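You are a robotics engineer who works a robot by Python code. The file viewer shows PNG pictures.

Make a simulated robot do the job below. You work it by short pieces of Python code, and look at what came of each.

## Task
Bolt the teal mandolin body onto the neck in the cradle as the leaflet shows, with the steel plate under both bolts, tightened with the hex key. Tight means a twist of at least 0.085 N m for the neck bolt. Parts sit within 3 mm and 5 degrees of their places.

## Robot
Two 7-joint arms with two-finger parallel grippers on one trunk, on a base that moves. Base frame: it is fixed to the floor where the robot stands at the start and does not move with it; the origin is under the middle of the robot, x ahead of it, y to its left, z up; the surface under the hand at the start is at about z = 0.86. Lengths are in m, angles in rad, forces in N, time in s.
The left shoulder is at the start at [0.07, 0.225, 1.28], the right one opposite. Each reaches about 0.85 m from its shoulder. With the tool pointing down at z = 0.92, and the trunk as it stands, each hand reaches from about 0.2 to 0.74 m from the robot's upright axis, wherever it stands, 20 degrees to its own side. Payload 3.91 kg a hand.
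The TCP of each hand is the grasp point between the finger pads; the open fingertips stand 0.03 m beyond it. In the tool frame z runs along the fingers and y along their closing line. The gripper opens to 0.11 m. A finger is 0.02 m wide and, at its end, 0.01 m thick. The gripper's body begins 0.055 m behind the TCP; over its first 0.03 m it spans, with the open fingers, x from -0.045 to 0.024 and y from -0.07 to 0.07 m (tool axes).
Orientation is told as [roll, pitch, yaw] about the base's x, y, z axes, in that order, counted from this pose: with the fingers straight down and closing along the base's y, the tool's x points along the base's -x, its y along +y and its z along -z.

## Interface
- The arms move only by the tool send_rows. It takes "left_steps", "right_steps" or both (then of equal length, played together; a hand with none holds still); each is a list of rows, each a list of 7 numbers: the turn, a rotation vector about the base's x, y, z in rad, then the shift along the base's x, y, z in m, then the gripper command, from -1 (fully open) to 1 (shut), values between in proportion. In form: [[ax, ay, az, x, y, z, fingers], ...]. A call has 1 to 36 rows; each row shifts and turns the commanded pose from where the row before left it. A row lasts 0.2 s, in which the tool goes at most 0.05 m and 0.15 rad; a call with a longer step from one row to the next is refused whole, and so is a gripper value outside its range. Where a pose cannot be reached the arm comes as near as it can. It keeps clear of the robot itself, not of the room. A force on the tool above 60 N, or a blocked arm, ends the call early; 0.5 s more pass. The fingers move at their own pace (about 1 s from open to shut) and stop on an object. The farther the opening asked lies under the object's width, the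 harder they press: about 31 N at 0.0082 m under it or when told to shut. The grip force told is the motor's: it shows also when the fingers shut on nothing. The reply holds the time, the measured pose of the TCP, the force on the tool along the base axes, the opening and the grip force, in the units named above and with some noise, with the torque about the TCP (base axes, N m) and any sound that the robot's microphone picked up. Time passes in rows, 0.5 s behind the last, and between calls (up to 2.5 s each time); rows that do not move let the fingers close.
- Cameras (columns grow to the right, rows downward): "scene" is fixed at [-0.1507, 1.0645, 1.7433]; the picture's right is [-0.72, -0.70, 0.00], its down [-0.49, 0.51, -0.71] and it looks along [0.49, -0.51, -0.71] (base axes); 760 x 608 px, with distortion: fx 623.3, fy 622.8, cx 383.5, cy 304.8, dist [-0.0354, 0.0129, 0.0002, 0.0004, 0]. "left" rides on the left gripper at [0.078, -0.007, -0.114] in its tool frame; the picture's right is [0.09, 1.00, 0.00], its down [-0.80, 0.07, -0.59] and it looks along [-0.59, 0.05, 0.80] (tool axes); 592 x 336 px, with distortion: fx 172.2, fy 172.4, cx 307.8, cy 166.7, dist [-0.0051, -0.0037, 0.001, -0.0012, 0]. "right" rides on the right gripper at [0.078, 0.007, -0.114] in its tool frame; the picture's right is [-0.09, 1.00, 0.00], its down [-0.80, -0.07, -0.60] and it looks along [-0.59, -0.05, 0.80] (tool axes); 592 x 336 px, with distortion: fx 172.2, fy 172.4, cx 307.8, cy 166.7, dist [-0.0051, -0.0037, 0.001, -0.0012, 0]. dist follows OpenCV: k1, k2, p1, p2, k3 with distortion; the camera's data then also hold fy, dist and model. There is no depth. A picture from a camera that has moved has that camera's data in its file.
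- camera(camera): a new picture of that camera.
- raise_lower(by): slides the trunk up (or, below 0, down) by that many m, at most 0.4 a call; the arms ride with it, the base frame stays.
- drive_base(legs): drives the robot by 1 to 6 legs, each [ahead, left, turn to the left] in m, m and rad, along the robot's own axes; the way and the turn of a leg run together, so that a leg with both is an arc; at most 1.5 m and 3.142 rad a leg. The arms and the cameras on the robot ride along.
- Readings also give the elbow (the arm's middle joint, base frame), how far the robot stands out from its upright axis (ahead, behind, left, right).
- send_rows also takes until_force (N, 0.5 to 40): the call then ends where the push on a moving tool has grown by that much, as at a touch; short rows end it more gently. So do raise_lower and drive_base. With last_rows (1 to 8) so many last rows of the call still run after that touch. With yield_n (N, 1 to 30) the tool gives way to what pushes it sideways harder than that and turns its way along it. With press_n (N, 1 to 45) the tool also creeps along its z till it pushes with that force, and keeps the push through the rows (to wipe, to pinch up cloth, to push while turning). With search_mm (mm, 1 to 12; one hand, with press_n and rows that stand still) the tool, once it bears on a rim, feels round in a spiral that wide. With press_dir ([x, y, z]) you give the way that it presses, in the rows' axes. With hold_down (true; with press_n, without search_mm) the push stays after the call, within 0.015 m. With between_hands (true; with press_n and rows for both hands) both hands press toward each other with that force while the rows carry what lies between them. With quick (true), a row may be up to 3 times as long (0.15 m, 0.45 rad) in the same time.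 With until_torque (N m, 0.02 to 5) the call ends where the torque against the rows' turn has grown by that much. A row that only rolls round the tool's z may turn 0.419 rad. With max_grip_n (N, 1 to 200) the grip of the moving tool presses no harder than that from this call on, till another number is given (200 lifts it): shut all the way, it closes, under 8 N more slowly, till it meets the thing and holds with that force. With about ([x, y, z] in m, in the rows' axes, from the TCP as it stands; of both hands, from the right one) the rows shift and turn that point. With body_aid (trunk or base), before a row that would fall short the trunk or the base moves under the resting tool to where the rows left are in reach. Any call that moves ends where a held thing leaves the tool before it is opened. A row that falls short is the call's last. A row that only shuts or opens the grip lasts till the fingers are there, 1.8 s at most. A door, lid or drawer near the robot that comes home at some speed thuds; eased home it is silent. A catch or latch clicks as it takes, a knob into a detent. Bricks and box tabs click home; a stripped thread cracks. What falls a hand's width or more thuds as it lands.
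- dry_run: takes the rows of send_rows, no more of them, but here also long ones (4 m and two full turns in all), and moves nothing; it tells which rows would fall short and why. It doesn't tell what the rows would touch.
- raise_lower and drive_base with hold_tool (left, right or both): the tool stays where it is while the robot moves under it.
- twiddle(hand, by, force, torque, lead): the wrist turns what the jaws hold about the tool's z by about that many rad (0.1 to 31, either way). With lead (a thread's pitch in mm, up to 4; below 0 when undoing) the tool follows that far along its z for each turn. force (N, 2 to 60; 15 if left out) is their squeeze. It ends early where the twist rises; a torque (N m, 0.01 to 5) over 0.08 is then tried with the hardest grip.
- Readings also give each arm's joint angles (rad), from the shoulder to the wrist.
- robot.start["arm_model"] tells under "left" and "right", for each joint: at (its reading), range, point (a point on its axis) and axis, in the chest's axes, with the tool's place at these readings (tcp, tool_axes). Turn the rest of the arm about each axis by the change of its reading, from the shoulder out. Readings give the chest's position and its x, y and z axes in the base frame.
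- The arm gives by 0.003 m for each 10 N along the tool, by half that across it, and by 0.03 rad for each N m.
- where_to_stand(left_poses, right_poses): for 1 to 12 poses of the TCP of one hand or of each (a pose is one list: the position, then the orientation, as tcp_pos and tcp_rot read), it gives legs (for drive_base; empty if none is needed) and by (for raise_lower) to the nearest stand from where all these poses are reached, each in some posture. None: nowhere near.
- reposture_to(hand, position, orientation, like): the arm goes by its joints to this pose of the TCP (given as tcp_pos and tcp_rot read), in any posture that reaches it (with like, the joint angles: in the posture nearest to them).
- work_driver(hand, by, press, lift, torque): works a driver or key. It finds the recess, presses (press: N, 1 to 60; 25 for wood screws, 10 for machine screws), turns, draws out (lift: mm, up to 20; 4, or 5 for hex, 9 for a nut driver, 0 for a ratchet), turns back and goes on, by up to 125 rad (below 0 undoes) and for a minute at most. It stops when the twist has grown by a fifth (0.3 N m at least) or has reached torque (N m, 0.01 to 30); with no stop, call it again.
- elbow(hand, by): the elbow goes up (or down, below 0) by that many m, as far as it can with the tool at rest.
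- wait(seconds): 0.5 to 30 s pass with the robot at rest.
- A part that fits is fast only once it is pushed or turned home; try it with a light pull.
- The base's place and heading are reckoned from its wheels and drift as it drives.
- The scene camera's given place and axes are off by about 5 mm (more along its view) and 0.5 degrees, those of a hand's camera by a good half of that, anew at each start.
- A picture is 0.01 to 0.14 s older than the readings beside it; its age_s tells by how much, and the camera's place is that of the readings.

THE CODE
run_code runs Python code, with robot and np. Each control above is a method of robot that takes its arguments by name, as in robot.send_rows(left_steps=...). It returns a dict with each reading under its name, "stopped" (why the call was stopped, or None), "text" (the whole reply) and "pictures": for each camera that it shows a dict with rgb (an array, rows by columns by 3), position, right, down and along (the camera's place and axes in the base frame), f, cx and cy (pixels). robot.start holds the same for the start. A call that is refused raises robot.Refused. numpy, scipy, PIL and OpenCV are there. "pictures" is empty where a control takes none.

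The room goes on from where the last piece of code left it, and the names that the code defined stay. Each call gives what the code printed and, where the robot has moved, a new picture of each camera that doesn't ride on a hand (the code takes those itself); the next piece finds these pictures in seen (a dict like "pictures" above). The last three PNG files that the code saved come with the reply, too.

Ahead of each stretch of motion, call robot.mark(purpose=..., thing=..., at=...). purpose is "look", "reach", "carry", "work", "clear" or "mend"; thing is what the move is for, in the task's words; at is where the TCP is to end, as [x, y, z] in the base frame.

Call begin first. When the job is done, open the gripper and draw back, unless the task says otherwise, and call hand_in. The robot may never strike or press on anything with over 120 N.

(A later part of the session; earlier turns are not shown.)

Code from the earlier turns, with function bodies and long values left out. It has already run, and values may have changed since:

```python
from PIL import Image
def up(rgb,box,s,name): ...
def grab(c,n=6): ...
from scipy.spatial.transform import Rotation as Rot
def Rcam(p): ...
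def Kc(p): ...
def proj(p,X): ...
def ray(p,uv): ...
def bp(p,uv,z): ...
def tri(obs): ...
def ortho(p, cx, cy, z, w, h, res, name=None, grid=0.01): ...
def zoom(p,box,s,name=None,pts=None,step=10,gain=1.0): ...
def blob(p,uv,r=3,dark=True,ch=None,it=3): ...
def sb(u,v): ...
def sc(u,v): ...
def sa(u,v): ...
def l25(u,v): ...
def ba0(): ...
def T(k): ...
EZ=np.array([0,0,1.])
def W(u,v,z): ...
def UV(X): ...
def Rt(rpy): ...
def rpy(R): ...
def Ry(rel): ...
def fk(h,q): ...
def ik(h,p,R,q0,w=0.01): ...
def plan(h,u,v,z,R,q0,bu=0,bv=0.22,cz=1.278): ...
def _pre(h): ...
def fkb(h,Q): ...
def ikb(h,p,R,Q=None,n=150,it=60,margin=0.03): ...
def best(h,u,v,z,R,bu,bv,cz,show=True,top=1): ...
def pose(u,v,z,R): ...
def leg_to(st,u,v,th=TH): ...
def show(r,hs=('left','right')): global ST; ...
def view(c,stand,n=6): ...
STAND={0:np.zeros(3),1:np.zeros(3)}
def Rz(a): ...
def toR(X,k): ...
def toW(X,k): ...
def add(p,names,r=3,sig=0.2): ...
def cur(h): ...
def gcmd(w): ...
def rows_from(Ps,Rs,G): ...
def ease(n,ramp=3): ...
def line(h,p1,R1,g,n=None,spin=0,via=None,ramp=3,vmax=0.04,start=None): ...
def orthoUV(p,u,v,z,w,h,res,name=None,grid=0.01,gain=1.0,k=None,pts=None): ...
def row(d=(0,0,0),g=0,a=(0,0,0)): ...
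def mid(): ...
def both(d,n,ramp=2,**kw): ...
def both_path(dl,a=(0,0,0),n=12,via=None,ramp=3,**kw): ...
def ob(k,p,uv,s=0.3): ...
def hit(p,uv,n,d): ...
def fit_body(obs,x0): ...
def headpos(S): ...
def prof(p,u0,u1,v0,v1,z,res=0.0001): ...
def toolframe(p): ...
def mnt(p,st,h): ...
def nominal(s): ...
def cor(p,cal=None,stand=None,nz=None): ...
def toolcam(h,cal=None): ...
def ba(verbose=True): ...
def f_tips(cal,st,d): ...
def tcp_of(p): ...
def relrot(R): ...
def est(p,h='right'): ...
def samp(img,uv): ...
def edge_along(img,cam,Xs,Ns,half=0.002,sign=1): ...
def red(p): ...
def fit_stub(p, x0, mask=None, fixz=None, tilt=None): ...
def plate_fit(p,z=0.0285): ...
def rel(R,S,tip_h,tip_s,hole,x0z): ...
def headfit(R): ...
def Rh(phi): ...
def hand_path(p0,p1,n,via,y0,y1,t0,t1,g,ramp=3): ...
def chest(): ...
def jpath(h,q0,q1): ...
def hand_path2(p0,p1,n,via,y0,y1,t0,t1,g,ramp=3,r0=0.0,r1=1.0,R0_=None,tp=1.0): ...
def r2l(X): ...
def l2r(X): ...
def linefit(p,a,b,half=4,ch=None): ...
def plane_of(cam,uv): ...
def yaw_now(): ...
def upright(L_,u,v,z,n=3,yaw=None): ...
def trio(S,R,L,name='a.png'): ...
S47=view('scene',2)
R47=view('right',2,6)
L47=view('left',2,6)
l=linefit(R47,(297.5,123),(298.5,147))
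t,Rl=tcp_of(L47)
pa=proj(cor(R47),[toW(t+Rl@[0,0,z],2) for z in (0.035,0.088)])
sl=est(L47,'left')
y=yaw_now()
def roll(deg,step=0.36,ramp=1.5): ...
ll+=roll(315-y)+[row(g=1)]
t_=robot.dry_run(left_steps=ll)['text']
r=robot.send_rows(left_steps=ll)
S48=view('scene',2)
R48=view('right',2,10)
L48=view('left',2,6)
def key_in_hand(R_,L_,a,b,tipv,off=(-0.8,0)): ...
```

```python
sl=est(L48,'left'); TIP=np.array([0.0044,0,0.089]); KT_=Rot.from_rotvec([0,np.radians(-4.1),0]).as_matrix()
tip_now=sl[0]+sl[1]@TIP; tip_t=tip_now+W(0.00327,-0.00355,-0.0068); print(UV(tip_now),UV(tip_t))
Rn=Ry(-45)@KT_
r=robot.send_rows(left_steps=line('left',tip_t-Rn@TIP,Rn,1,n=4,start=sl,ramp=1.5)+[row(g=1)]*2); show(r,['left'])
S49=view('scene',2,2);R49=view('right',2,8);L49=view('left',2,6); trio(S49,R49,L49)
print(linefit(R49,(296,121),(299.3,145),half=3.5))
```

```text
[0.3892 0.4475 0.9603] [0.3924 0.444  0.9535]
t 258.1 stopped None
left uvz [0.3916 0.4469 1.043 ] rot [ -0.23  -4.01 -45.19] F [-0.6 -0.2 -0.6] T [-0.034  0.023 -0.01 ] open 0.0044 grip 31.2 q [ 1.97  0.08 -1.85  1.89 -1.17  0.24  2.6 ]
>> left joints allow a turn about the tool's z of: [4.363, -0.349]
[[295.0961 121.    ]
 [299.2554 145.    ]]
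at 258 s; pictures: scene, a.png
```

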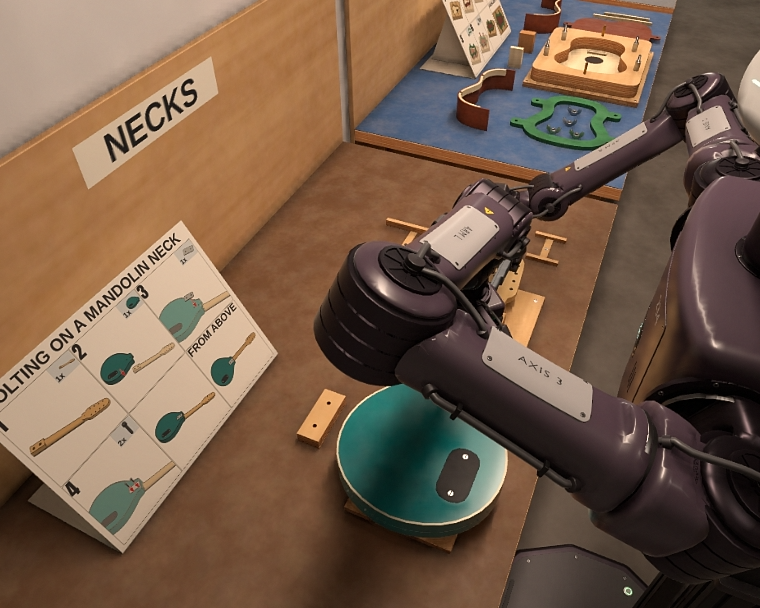

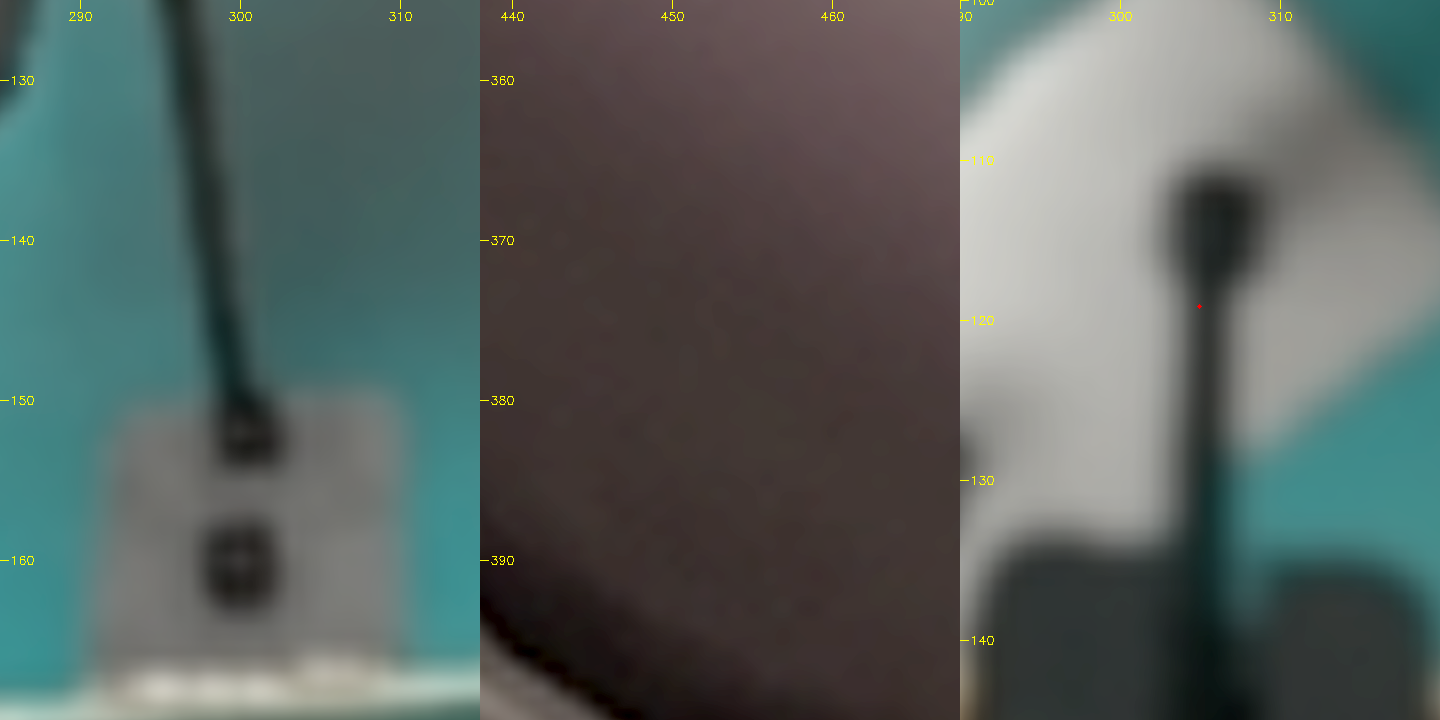

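```python
R49=view('right',2,12)
Xt=key_in_hand(R49,L49,(295,121),(299.3,145),148)
def axpts(R_,L_,tilt=0):
    t,Rl=tcp_of(L_); return proj(cor(R_),[toW(t+Rl@[np.tan(np.radians(tilt))*(z-0.028),0,z],2) for z in (0.0,0.035,0.06,0.089)])+[-0.8,0]
for R_,L_ in ((R48,L48),(R49,L49)):
    for tilt in (0,2,4):
        a=axpts(R_,L_,tilt); print(tilt,np.round(a[1:].ravel(),1),'slope %.3f'%((a[3,0]-a[1,0])/(a[3,1]-a[1,1])))
Image.fromarray(np.hstack([zoom(R_,(280,92,315,158),15,gain=1.6,pts=axpts(R_,L_)) for R_,L_ in ((R48,L48),(R49,L49))])).save('a.png')
```

```text
line [295.0802 121.     299.273  145.    ]
[[ 0.0038 -0.      0.0323]
 [ 0.0044 -0.      0.079 ]
 [ 0.0045 -0.      0.0855]] tilt deg 0.7324105963597844
0 [295.6 119.3 297.4 132.8 299.3 146.8] slope 0.134
2 [295.5 119.3 297.  132.6 298.6 146.5] slope 0.111
4 [295.4 119.3 296.6 132.4 297.8 146.1] slope 0.088
0 [296.8 123.4 299.2 136.7 301.7 150.7] slope 0.180
2 [296.7 123.3 298.8 136.5 301.  150.5] slope 0.157
4 [296.6 123.3 298.4 136.4 300.2 150.2] slope 0.134
at 258 s; pictures: a.png
```

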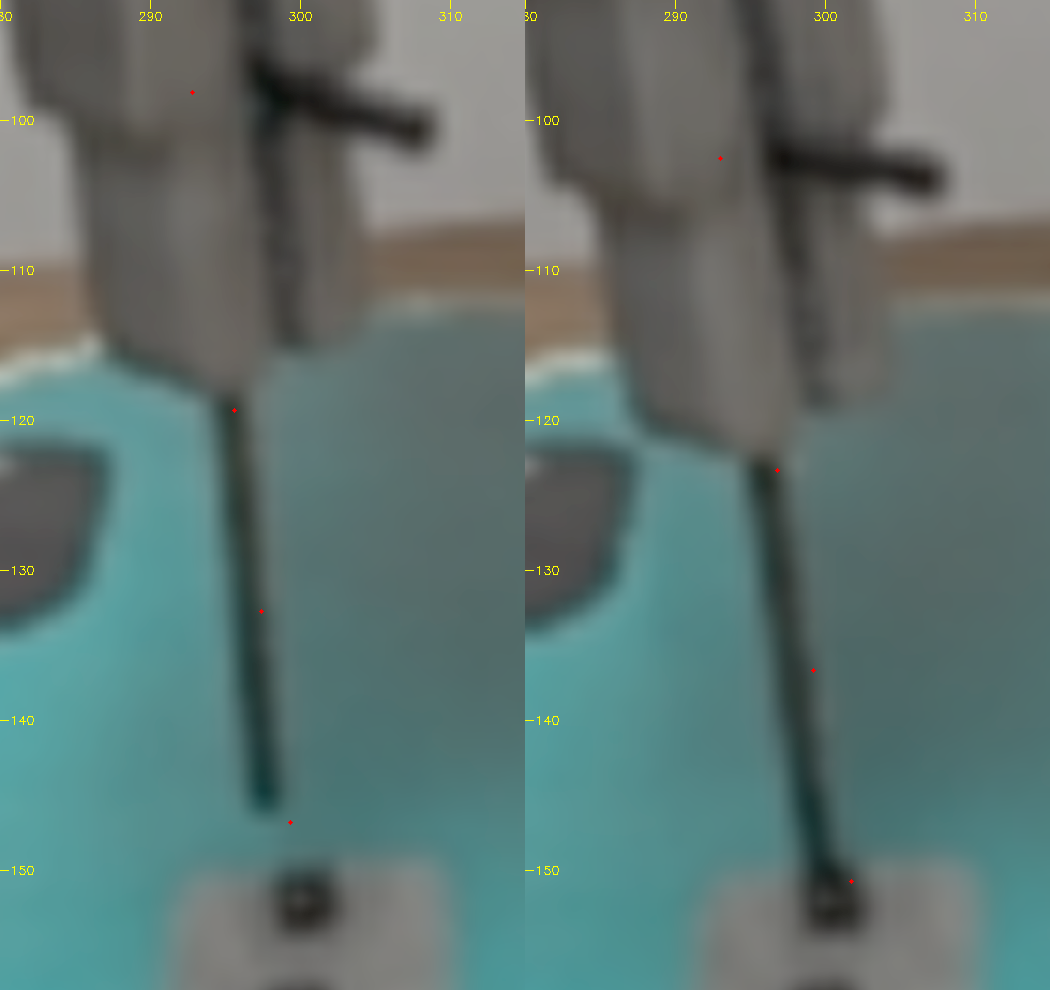

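```python
r=robot.send_rows(left_steps=[row((0.0006,0,-0.001),1)]+[row((0,0,-0.0012),1)]*9,until_force=4); show(r,['left'])
S50=view('scene',2,1);R50=view('right',2,8);L50=view('left',2,6); trio(S50,R50,L50); print(UV(est(L50,'left')[0]))
```

```text
t 259.7 stopped stopped in row 5 (left hand): the force on the tool changed by as much as was asked; the commanded pose now lies on the row's line, as far along as the tool got
left uvz [0.3916 0.4456 1.0403] rot [ -0.23  -4.01 -45.19] F [-0.1  0.1  0.5] T [-0.03  -0.053 -0.01 ] open 0.0044 grip 31.9 q [ 1.96  0.08 -1.85  1.88 -1.17  0.24  2.59]
>> left joints allow a turn about the tool's z of: [4.363, -0.524]
>> stopped in row 5 (left hand): the force on the tool changed by as much as was asked; the commanded pose now lies on the row's line, as far along as the tool got
[0.3914 0.4452 1.0396]
at 260 s; pictures: scene, a.png
```

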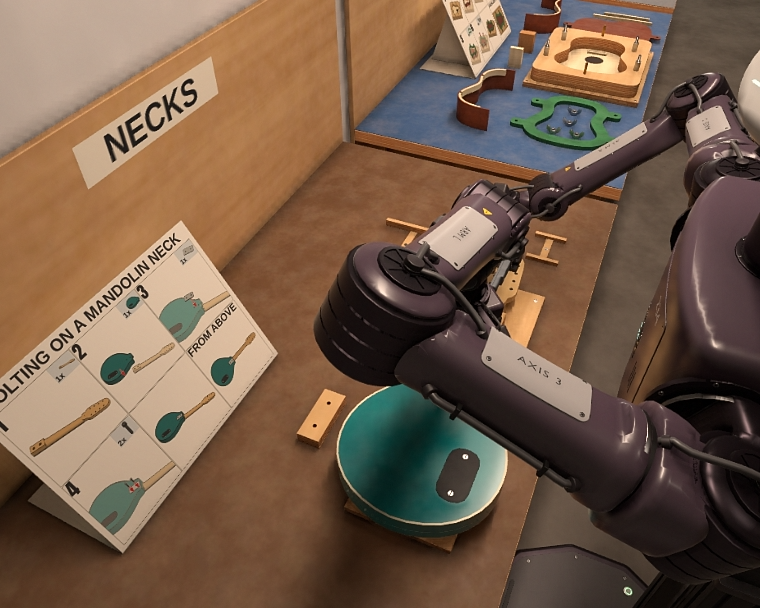

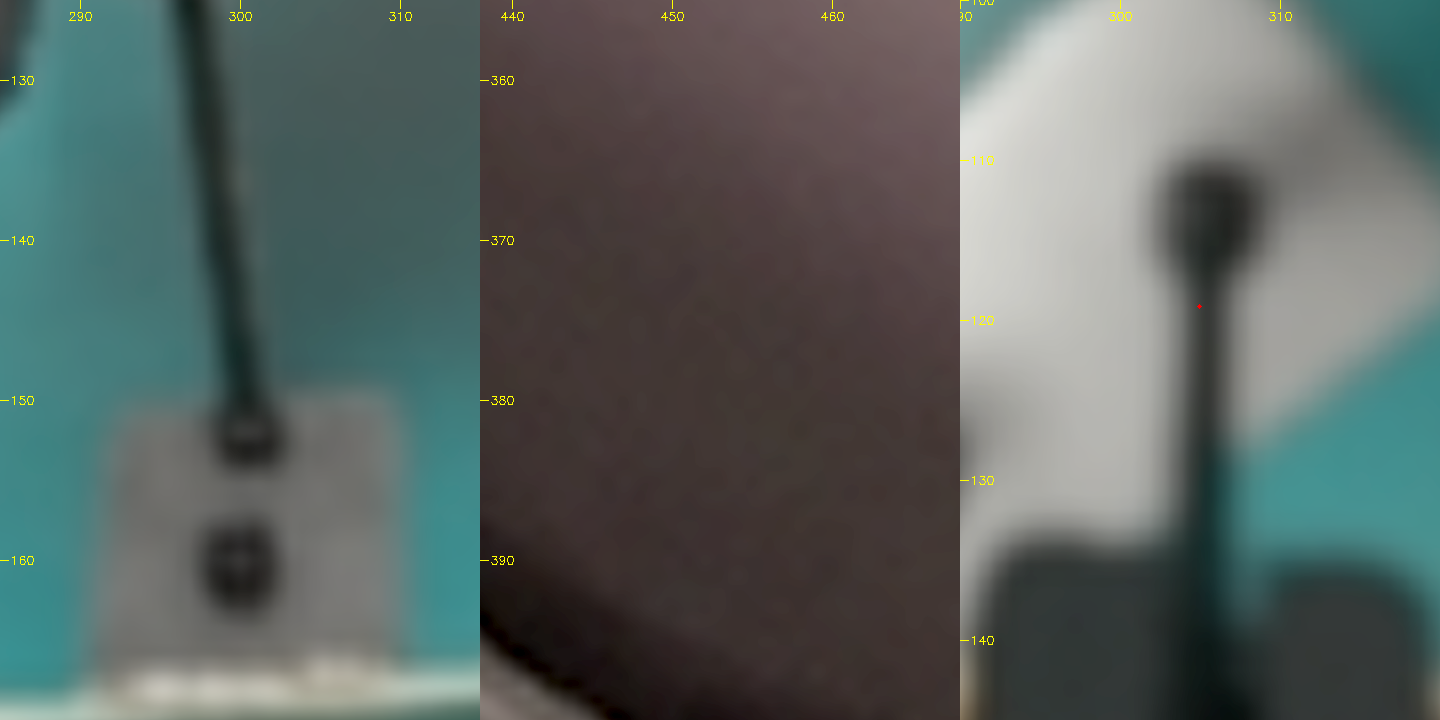

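```python
robot.mark(purpose='work',thing='inner bolt with the hex key',at=list(W(0.392,0.445,1.036)))
ab=[float(x) for x in cur('left')[1]@TIP]
r=robot.send_rows(left_steps=[row(g=1)]*2+[row(g=1,a=(0,0,np.radians(-5)))]*13,press_n=5,press_dir=[0,0,-1],about=ab); show(r,['left'])
S51=view('scene',2,2);R51=view('right',2,8);L51=view('left',2,6); trio(S51,R51,L51); e=est(L51,'left'); print(UV(e[0]),UV(e[0]+e[1]@TIP))
```

```text
t 263.1 stopped None
left uvz [0.3935 0.4469 1.0379] rot [   0.23   -4.35 -110.05] F [-0.4  0.9  7. ] T [-0.001 -0.032  0.01 ] open 0.0044 grip 30.9 q [ 2.04  0.07 -1.95  1.87 -1.02  0.35  1.46]
>> left joints allow a turn about the tool's z of: [3.491, -1.571]
[0.3934 0.4462 1.0371] [0.3928 0.4438 0.948 ]
at 263 s; pictures: scene, a.png
```

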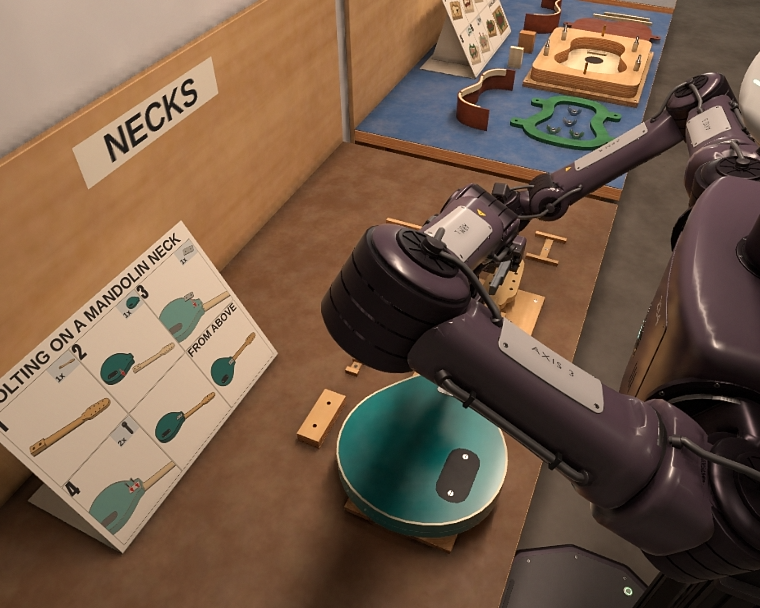

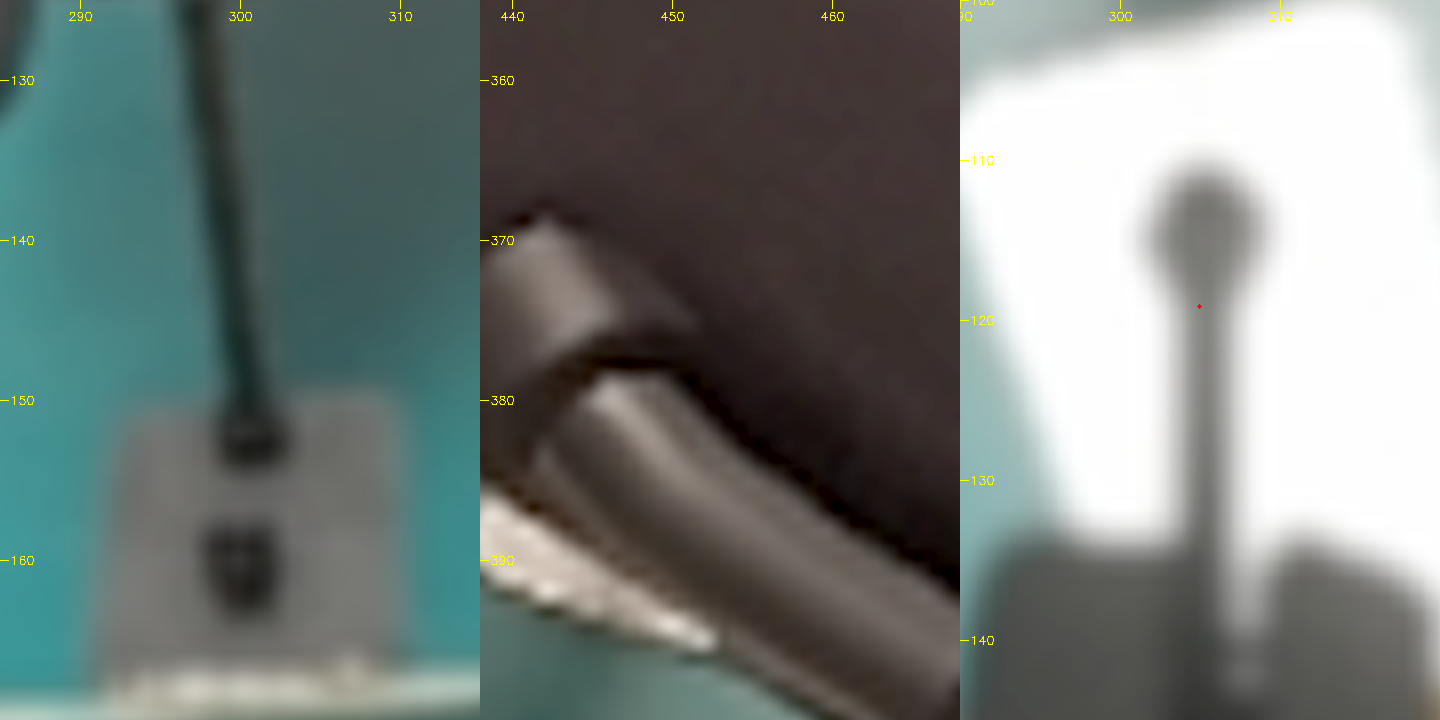

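```python
robot.mark(purpose='mend',thing='hex key straight in the grip',at=list(W(0.3928,0.444,1.037)))
e=est(L51,'left'); y=yaw_now(); rv=Rot.from_matrix(Ry(y)@e[1].T).as_rotvec(); sh=e[1]@[0.0044,0,0]; sh[2]=0
ll=[row((0,0,0.0015),1),row(g=1)]+[list(map(float,np.r_[rv*k,sh*k,1])) for k in np.diff(ease(5,2))]
r=robot.send_rows(left_steps=ll,about=[float(x) for x in e[1]@[0,0,0.089]],max_grip_n=2); show(r,['left'])
r=robot.send_rows(left_steps=[row(g=1)],max_grip_n=200); show(r,['left'])
S52=view('scene',2,2);R52=view('right',2,10);L52=view('left',2,6); trio(S52,R52,L52); e=est(L52,'left'); print(UV(e[0]))
zoom(R52,(280,92,315,158),15,'b.png',gain=1.6,pts=axpts(R52,L52))
```

```text
t 264.8 stopped None
left uvz [0.3918 0.444  1.0367] rot [  -0.46    0.17 -110.17] F [-0.6  0.5  1.5] T [ 0.03  -0.033  0.01 ] open 0.0047 grip 3.0 q [ 2.06 -0.01 -1.95  1.82 -1.08  0.39  1.48]
>> left joints allow a turn about the tool's z of: [2.967, -1.571]
t 265.5 stopped None
left uvz [0.3922 0.4436 1.0367] rot [  -0.57    0.23 -110.05] F [-0.4  0.5  2.7] T [ 0.011  0.028 -0.02 ] open 0.0044 grip 31.0 q [ 2.06 -0.01 -1.96  1.82 -1.08  0.39  1.47]
>> left joints allow a turn about the tool's z of: [2.967, -1.571]
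[0.3927 0.443  1.0361]
at 266 s; pictures: scene, a.png, b.png
```

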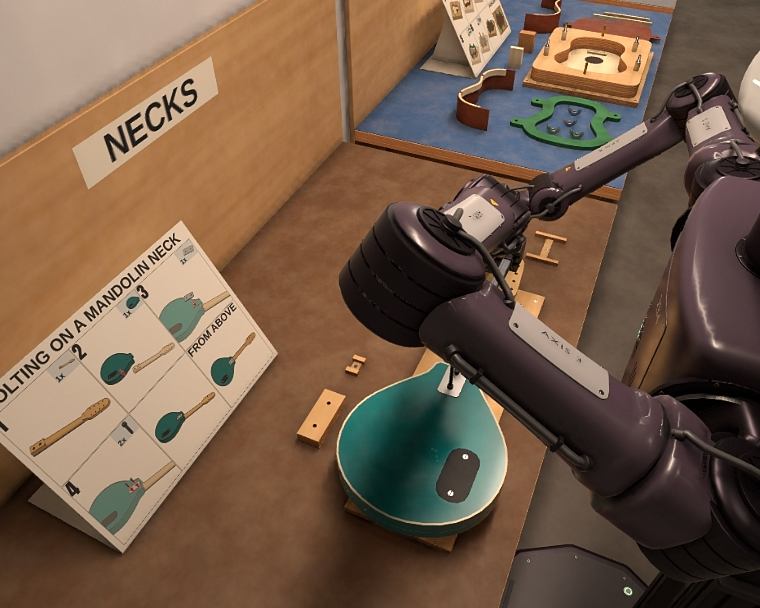

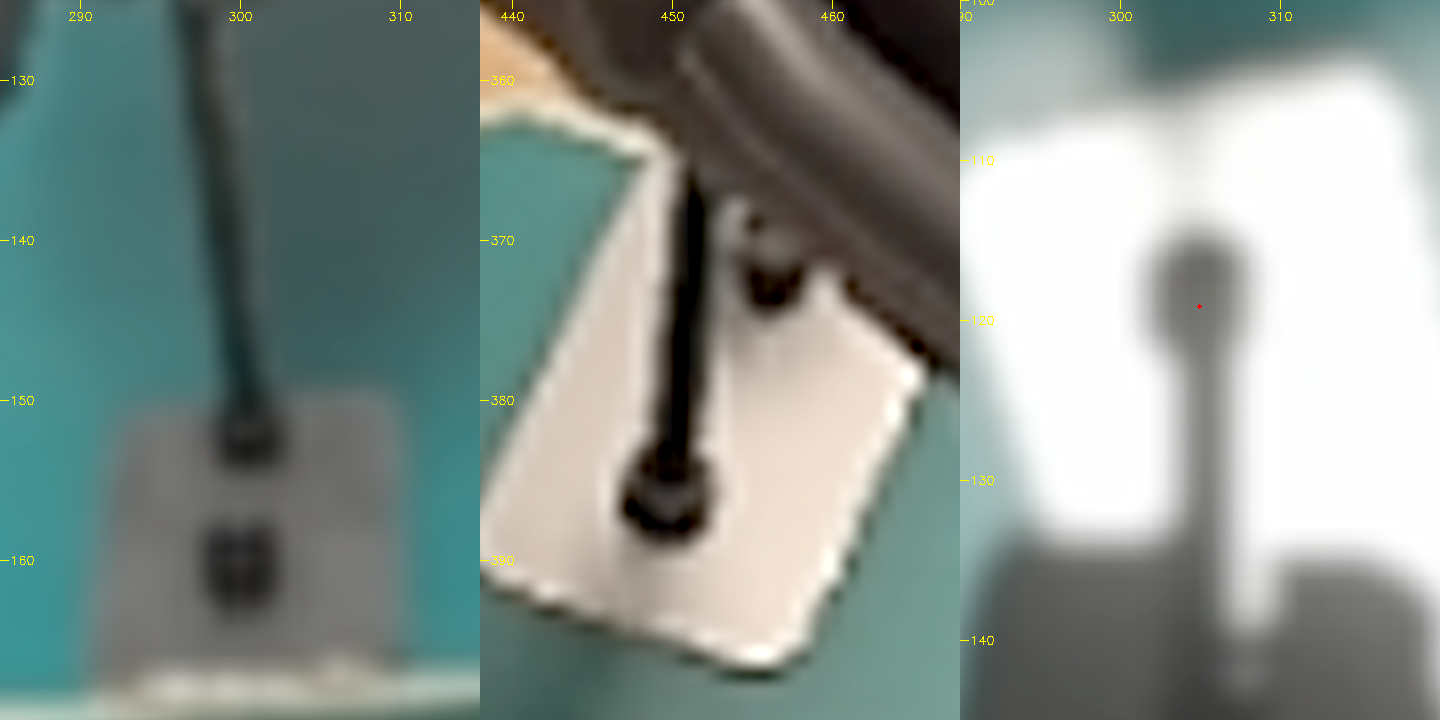

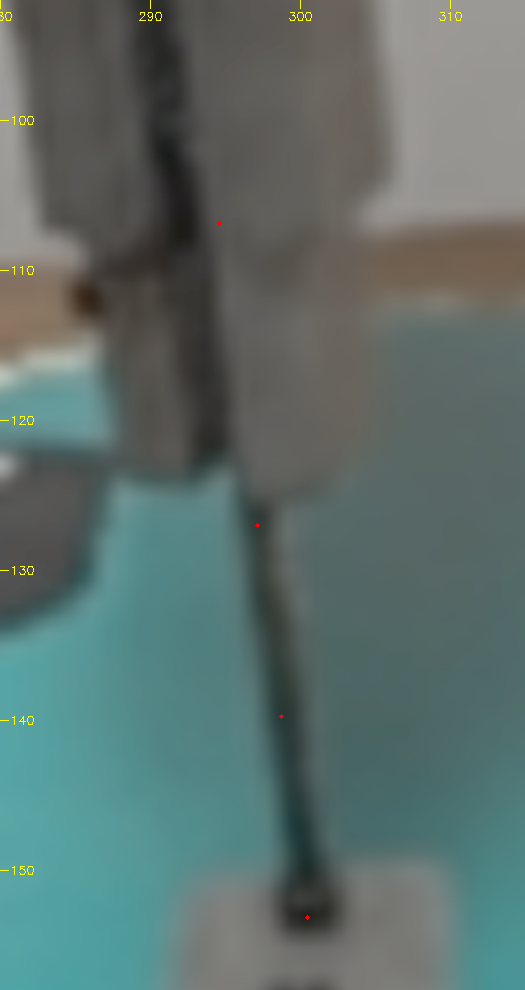

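```python
def rollz(deg,step,zax=None,ramp=1.5):
    zax=-cur('left')[1][:,2] if zax is None else zax
    n=int(np.ceil(abs(np.radians(deg))/step))+1
    return [list(map(float,np.r_[zax*np.radians(deg)*k,0,0,0,1])) for k in np.diff(ease(n,ramp))]
robot.mark(purpose='work',thing='inner bolt with the hex key',at=list(W(0.392,0.444,1.035)))
ll=rollz(-235,0.2,zax=-e[1][:,2]); print(robot.dry_run(left_steps=ll)['text'])
r=robot.send_rows(left_steps=ll,press_n=5,until_torque=0.07); show(r,['left'])
S53=view('scene',2,4);R53=view('right',2,8);L53=view('left',2,6); trio(S53,R53,L53)
```

```text
every row is in reach
t 270.4 stopped None
left uvz [0.3935 0.4442 1.0356] rot [ 0.57  0.11 14.85] F [0.2 0.  4.5] T [-0.055  0.053 -0.02 ] open 0.0043 grip 31.0 q [ 2.46 -0.24 -2.3   1.89 -0.43  0.58 -2.33]
>> left joints allow a turn about the tool's z of: [0.0, -5.76]
at 270 s; pictures: scene, a.png
```

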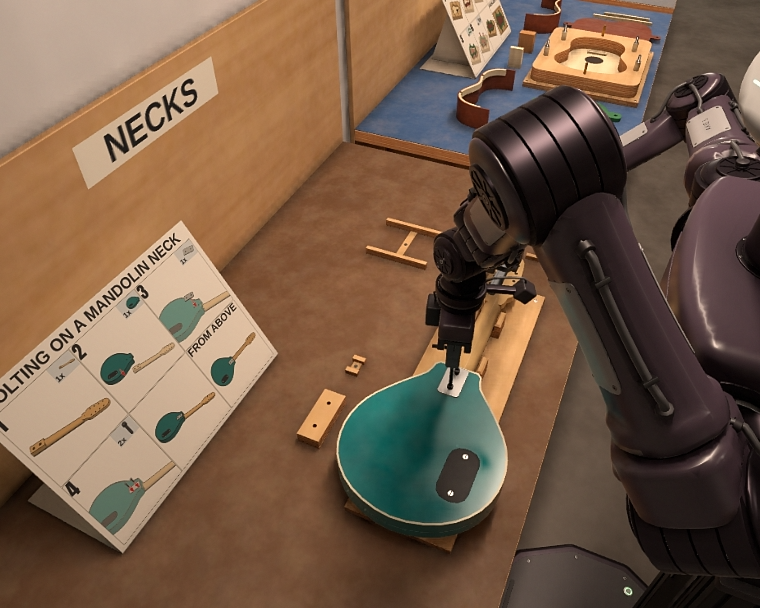

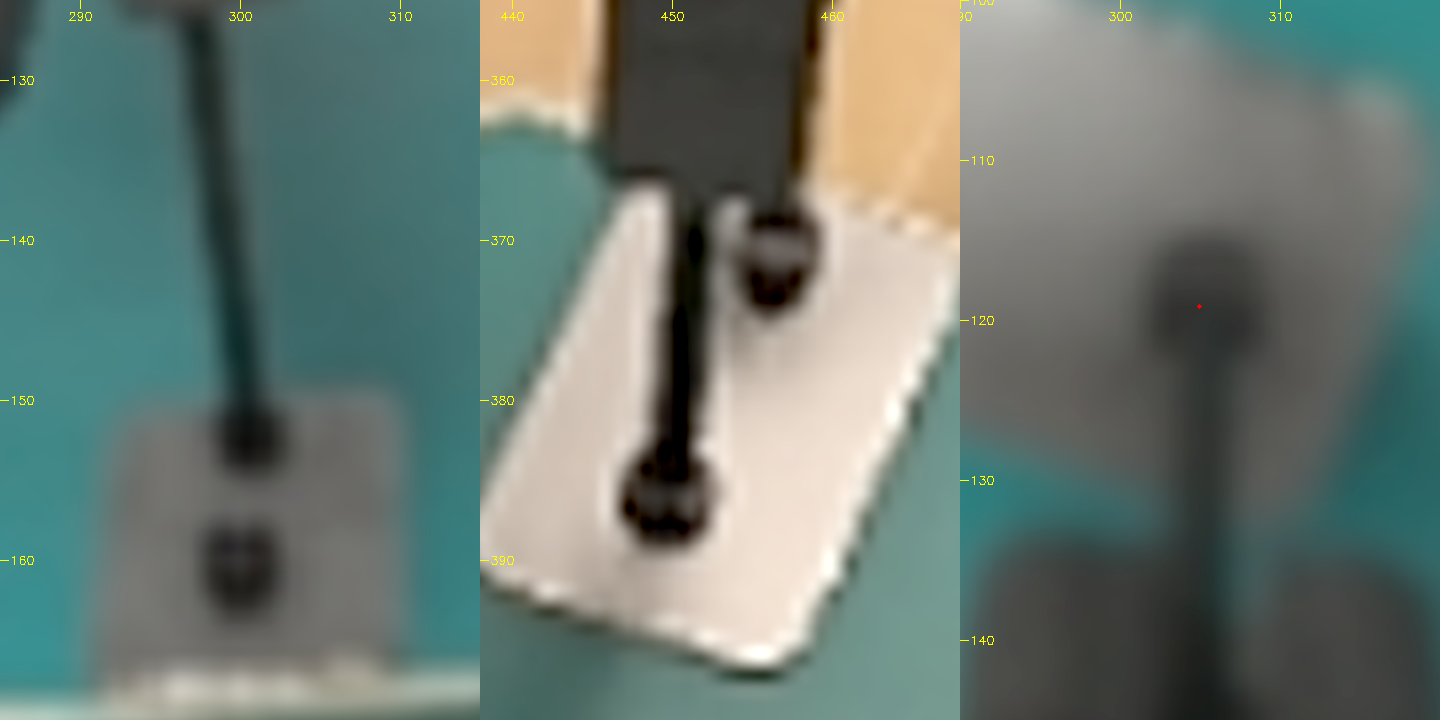

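```python
def rewind(deg,lift=0.0062):
    zax=-cur('left')[1][:,2]
    ll=[row((0,0,lift*0.5),1),row((0,0,lift*0.5),1)]+rollz(deg,0.38,zax)+[row(g=1)]
    return robot.send_rows(left_steps=ll)
r=rewind(305); show(r,['left'])
S54=view('scene',2,2);R54=view('right',2,8);L54=view('left',2,6); trio(S54,R54,L54); e=est(L54,'left'); print(UV(e[0]),UV(e[0]+e[1]@[0,0,0.089]))
def offs(R_,L_,rb=(300.5,152.3)):
    # right camera: key line against the bolt; left camera: bolt against the key's line
    l=linefit(R_,(rb[0]-2.6,rb[1]-21),(rb[0]-0.9,rb[1]-7),half=3.5); c=np.polyfit(l[:,1],l[:,0],1)
    b=blob(R_,(rb[0],rb[1]+0.5),3.2)
    du=(b[0]-(np.polyval(c,l[:,1].mean())+0.134*(b[1]-l[:,1].mean())))*0.00185
    g_=L_['rgb'].astype(float).mean(2); t=np.linspace(296,315,96); q=np.mean([samp(g_,np.c_[t,np.full(96,v)]) for v in (115,116,117)],0)
    q=q-np.interp(t,[t[3],t[-4]],[q[:7].mean(),q[-7:].mean()]); w_=np.clip(-q+0.35*q.min(),0,None); ub=(w_*t).sum()/w_.sum()
    dy=(ub-305.55)*0.00125
    print('bolt px',b,'du mm %.2f'%(du*1e3),'left u %.2f dy mm %.2f'%(ub,dy*1e3),'tool y',UV(cur('left')[1][:,1])); return du,dy
offs(R54,L54); offs(R52,L52); offs(R53,L53)
```

```text
t 274.5 stopped None
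left uvz [0.3919 0.4447 1.0406] rot [  0.4    1.09 -40.04] F [-0.1 -0.3 -0.4] T [-0.037  0.014  0.   ] open 0.0043 grip 31.0 q [ 1.97  0.01 -1.86  1.79 -1.22  0.34  2.64]
>> left joints allow a turn about the tool's z of: [3.665, -0.349]
[0.3925 0.4442 1.0401] [0.3917 0.4456 0.9511]
bolt px [300.4035 151.7048] du mm 0.38 left u 305.85 dy mm 0.38 tool y [0.6434 0.7655 0.007 ]
bolt px [300.4909 151.6193] du mm -0.29 left u 304.93 dy mm -0.78 tool y [0.6434 0.7655 0.007 ]
bolt px [300.5689 151.8524] du mm -0.28 left u 305.48 dy mm -0.09 tool y [0.6434 0.7655 0.007 ]
at 275 s; pictures: scene, a.png
```

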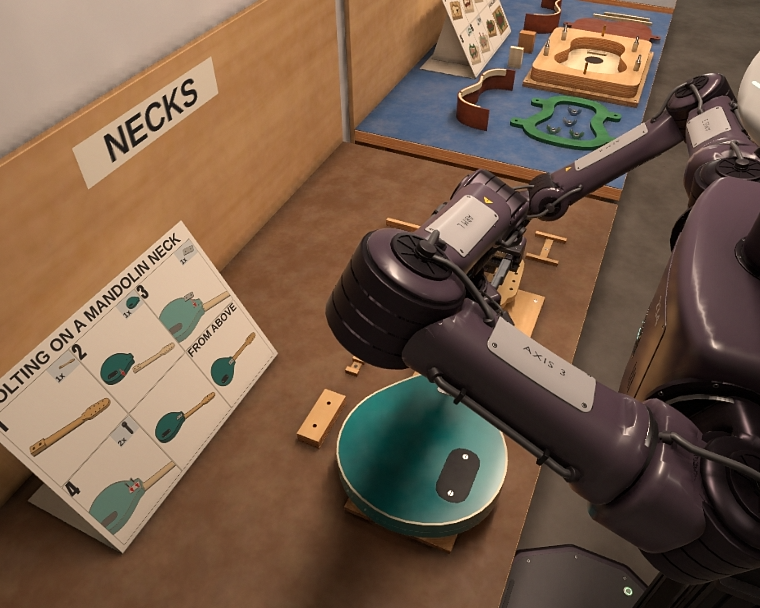

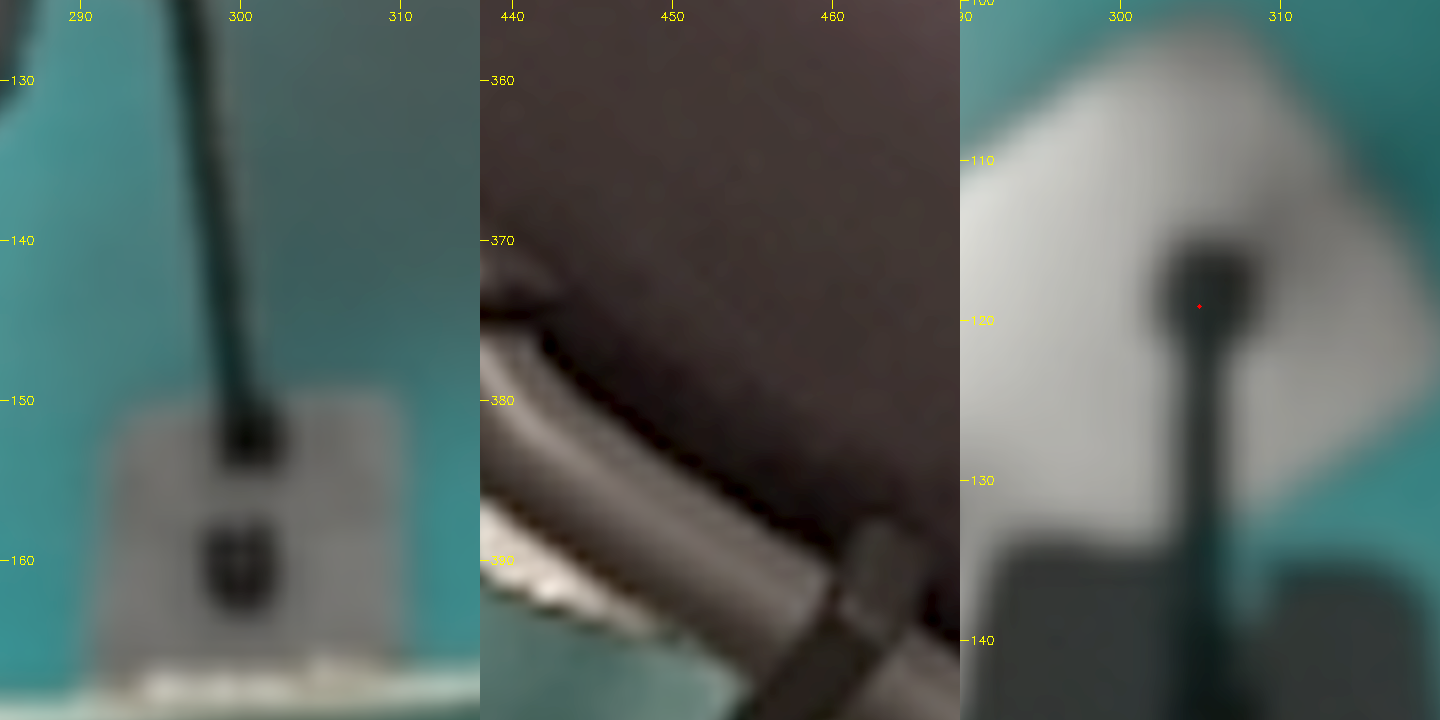

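```python
ZT=np.array([0,0,0.089])
def correct(L_,du,dy,dz):
    e=est(L_,'left'); y=UV(e[1][:,1]); dv=(dy-y[0]*du)/y[1]; rv=Rot.from_matrix(Ry(yaw_now())@e[1].T).as_rotvec()
    print('correct mm',round(du*1e3,2),round(dv*1e3,2),'tilt',np.degrees(rv))
    return robot.send_rows(left_steps=[list(map(float,np.r_[rv,W(du,dv,dz),1]))],about=[float(x) for x in e[1]@ZT])
def stroke(deg=305,step=0.22,tq=0.07):
    ll=[row(g=1)]*2+[row(g=1,a=(0,0,np.radians(-5)))]*3+rollz(-(deg-15),step,EZ,ramp=1.0)
    return robot.send_rows(left_steps=ll,press_n=5,until_torque=tq)
r=correct(L54,0.0006,0.00045,-0.001); show(r,['left'])
r=stroke(); show(r,['left'])
S55=view('scene',2,4);R55=view('right',2,8);L55=view('left',2,6); trio(S55,R55,L55); offs(R55,L55); print(UV(est(L55,'left')[0]))
```

```text
correct mm 0.6 0.08 tilt [-0.668  -0.8038  0.0793]
t 275.1 stopped None
left uvz [0.3924 0.4452 1.0385] rot [  0.17   0.   -40.21] F [-0.2  0.3 -0.5] T [-0.041  0.005 -0.02 ] open 0.0043 grip 30.7 q [ 1.97  0.03 -1.86  1.81 -1.21  0.31  2.65]
>> left joints allow a turn about the tool's z of: [3.84, -0.349]
t 279.1 stopped stopped in row 18 (left hand): the torque grew by the amount asked; the commanded pose is now the measured one
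left uvz [0.3929 0.4448 1.0348] rot [  0.23  -0.57 178.1 ] F [-0.9  0.  -0.2] T [-0.048  0.071  0.03 ] open 0.0043 grip 31.3 q [ 2.19 -0.05 -2.07  1.86 -0.88  0.46  0.3 ]
>> left joints allow a turn about the tool's z of: [1.92, -2.793]
>> stopped in row 18 (left hand): the torque grew by the amount asked; the commanded pose is now the measured one
bolt px [300.4296 151.8081] du mm -0.44 left u 305.32 dy mm -0.29 tool y [-0.0332 -0.9994  0.004 ]
[0.3929 0.444  1.0349]
at 279 s; pictures: scene, a.png
```

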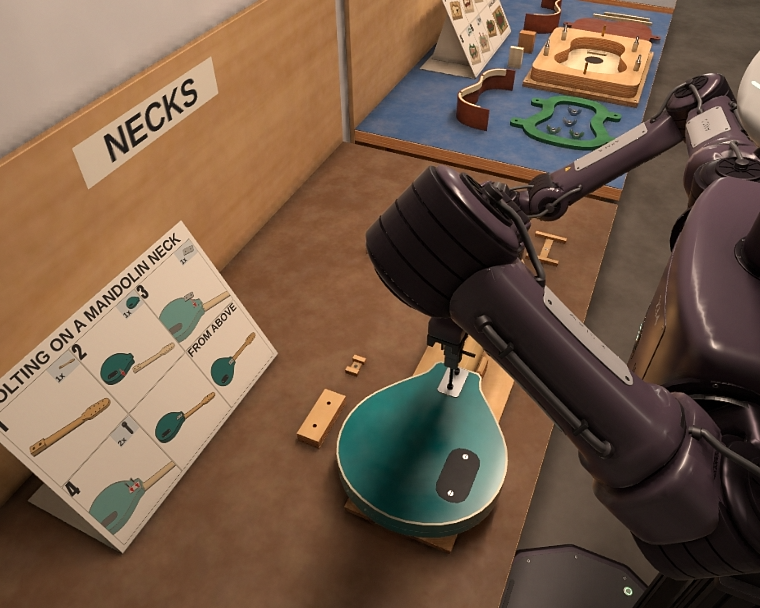

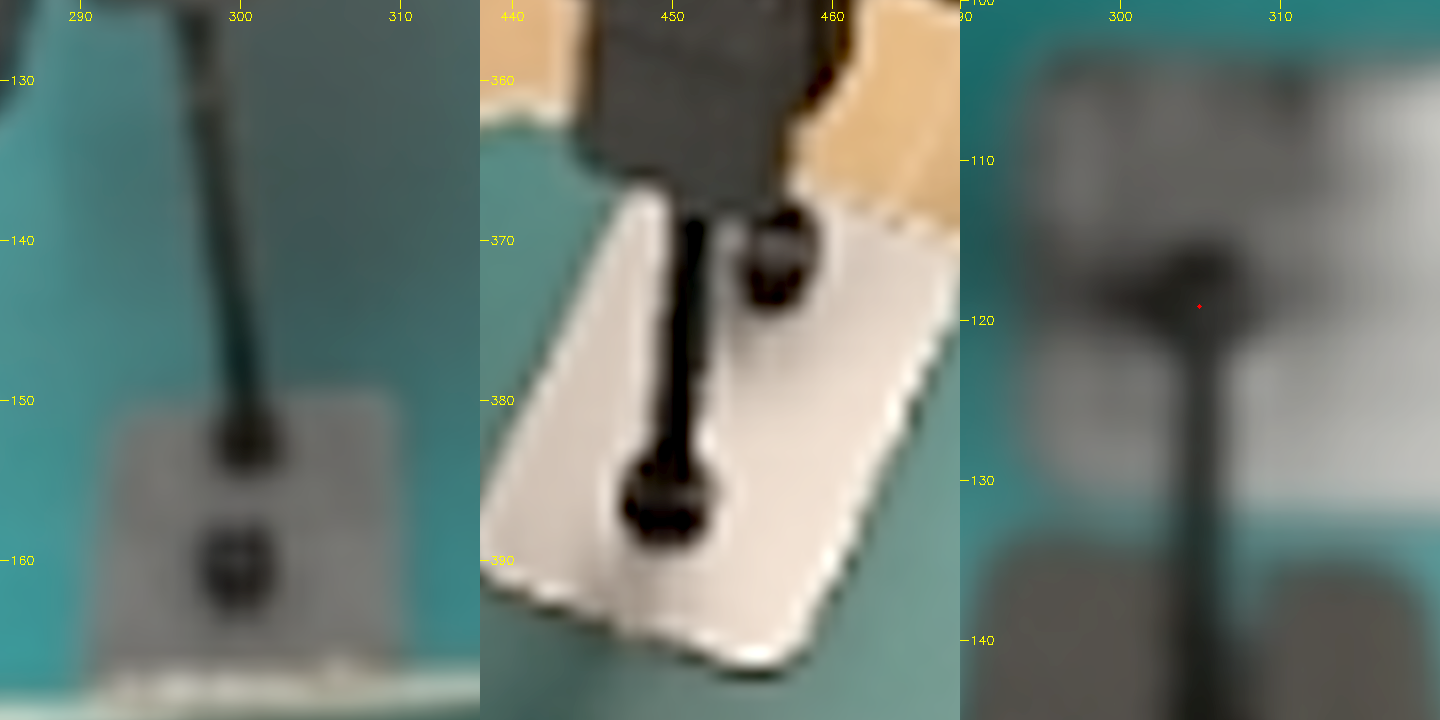

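```python
def step(deg,dz=0.0):
    r=robot.send_rows(left_steps=[row((0,0,dz),1,a=(0,0,np.radians(deg)/2)),row(g=1,a=(0,0,np.radians(deg)/2))]+[row(g=1)]*3)
    global ST; ST=r
    ex=[l for l in r['text'].split('\n') if not l.startswith(('time','left_','right_','trunk travel','robot x','stands out','chest','at ','left joints'))]
    print('yaw %.1f'%yaw_now(),'T',np.round(UV(r['left_wrist_torque']),3),'F',np.round(UV(r['left_contact_force']),1),'open',r['left_opening'],'z',r['left_tcp_pos'][2],r['stopped'],ex)
    return r['left_wrist_torque'][2]
for i in range(3):
    tq=step(-5,-0.001 if i==0 else 0)
    if tq>0.11: break
print(ST['text'])
```

```text
yaw 173.2 T [ 0.053 -0.03  -0.01 ] F [-0.2  1.9  2. ] open 0.0043 z 1.0351 None []
yaw 168.2 T [-0.046  0.049  0.11 ] F [-0.4 -0.3  4.3] open 0.0043 z 1.0368 None []
yaw 163.5 T [0.041 0.081 0.17 ] F [0.6 0.6 2.2] open 0.0043 z 1.035 None []
time: 282.3
left_tcp_pos: [0.2104, 0.5555, 1.035]
left_tcp_rot: [0.002, -0.009, -3.072]
left_contact_force: [0.3, 0.8, 2.2]
left_mean force: [-0.52, -0.31, 2.74]
left_wrist_torque: [0.01, 0.09, 0.17]
left_opening: 0.0043
left_grasp_force: 30.6
left_joint angles: [2.224, -0.07, -2.098, 1.861, -0.84, 0.478, 0.068]
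left_elbow: [0.072, 0.7703, 1.4551]
right_tcp_pos: [0.2911, 0.4035, 1.0427]
right_tcp_rot: [-1.896, 1.565, -3.113]
right_contact_force: [0.5, 0.4, -0.3]
right_mean force: [-0.28, 0.1, 0.14]
right_wrist_torque: [0.01, -0.03, -0.04]
right_opening: 0.0594
right_grasp_force: 0.1
right_joint angles: [1.424, 1.463, -2.133, 1.815, 0.185, 1.222, -2.101]
right_elbow: [0.1384, 0.0346, 1.2608]
left joints allow a turn about the tool's z of: [1.745, -3.142]
trunk travel left (down, up): [-0.775, 0.165]
robot x, y, heading: [-0.1596, 0.4775, 0.365]
stands out: [0.472, 0.265, 0.284, 0.588]
chest position: [-0.1524, 0.482, 1.2805]
chest axes: [[0.9347, 0.3553, -0.003], [-0.3553, 0.9348, 0.0022], [0.0036, -0.001, 1.0]]
at 282 s; pictures: scene
```

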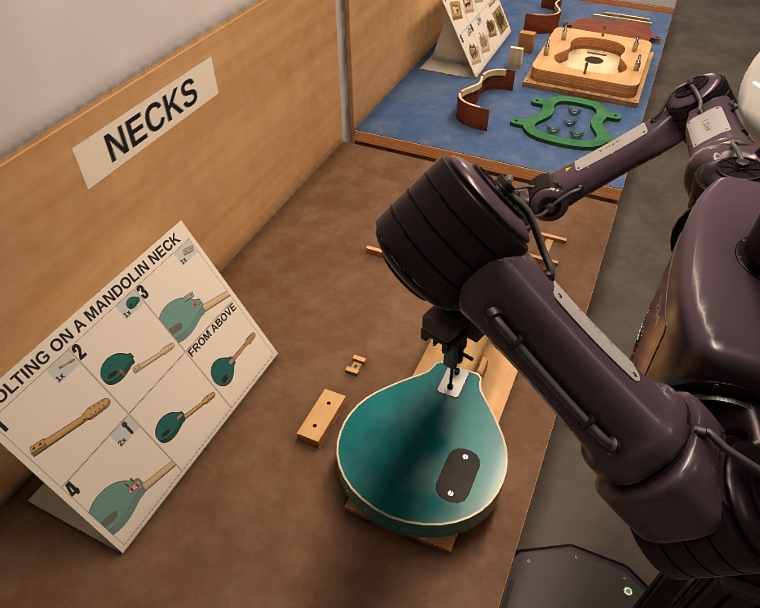

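```python
r=robot.send_rows(left_steps=[row(g=1,a=(0,0,np.radians(9))),row((0,0,0.003),1),row((0,0,0.005),1)]); show(r,['left'])
L56=view('left',2,2); e=est(L56,'left')
robot.mark(purpose='carry',thing='hex key to the outer bolt',at=list(W(0.3926,0.4122,1.044)))
ll,_,_=hand_path2(e[0],W(0.3926,0.4122,1.044),21,[e[0]+W(0,0,0.012),W(0.3926,0.4122,1.056)],yaw_now(),320,0,0,1,R0_=e[1],ramp=2)
print(np.linalg.norm(np.array(ll)[:,:3],axis=1).max())
r=robot.send_rows(left_steps=ll+[row(g=1)]*2); show(r,['left'])
S57=view('scene',2,2);R57=view('right',2,8);L57=view('left',2,6); trio(S57,R57,L57); print(UV(est(L57,'left')[0]))
zoom(L57,(255,85,345,150),12,'b.png',gain=1.2)
```

```text
t 283.3 stopped None
left uvz [0.3912 0.4463 1.0414] rot [  0.23   0.06 172.25] F [-0.6 -0.4 -0.1] T [-0.009  0.004 -0.02 ] open 0.0043 grip 31.1 q [ 2.23 -0.05 -2.08  1.87 -0.86  0.48  0.22]
>> left joints allow a turn about the tool's z of: [1.92, -2.967]
0.13428209918272505
t 287.9 stopped None
left uvz [0.3946 0.411  1.0444] rot [  0.     0.17 -40.38] F [-0.3  0.  -0.2] T [0.004 0.009 0.01 ] open 0.0043 grip 30.7 q [ 1.94 -0.07 -1.82  1.69 -1.25  0.33  2.63]
>> left joints allow a turn about the tool's z of: [3.142, -0.349]
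[0.3949 0.4108 1.0442]
at 288 s; pictures: scene, a.png, b.png
```

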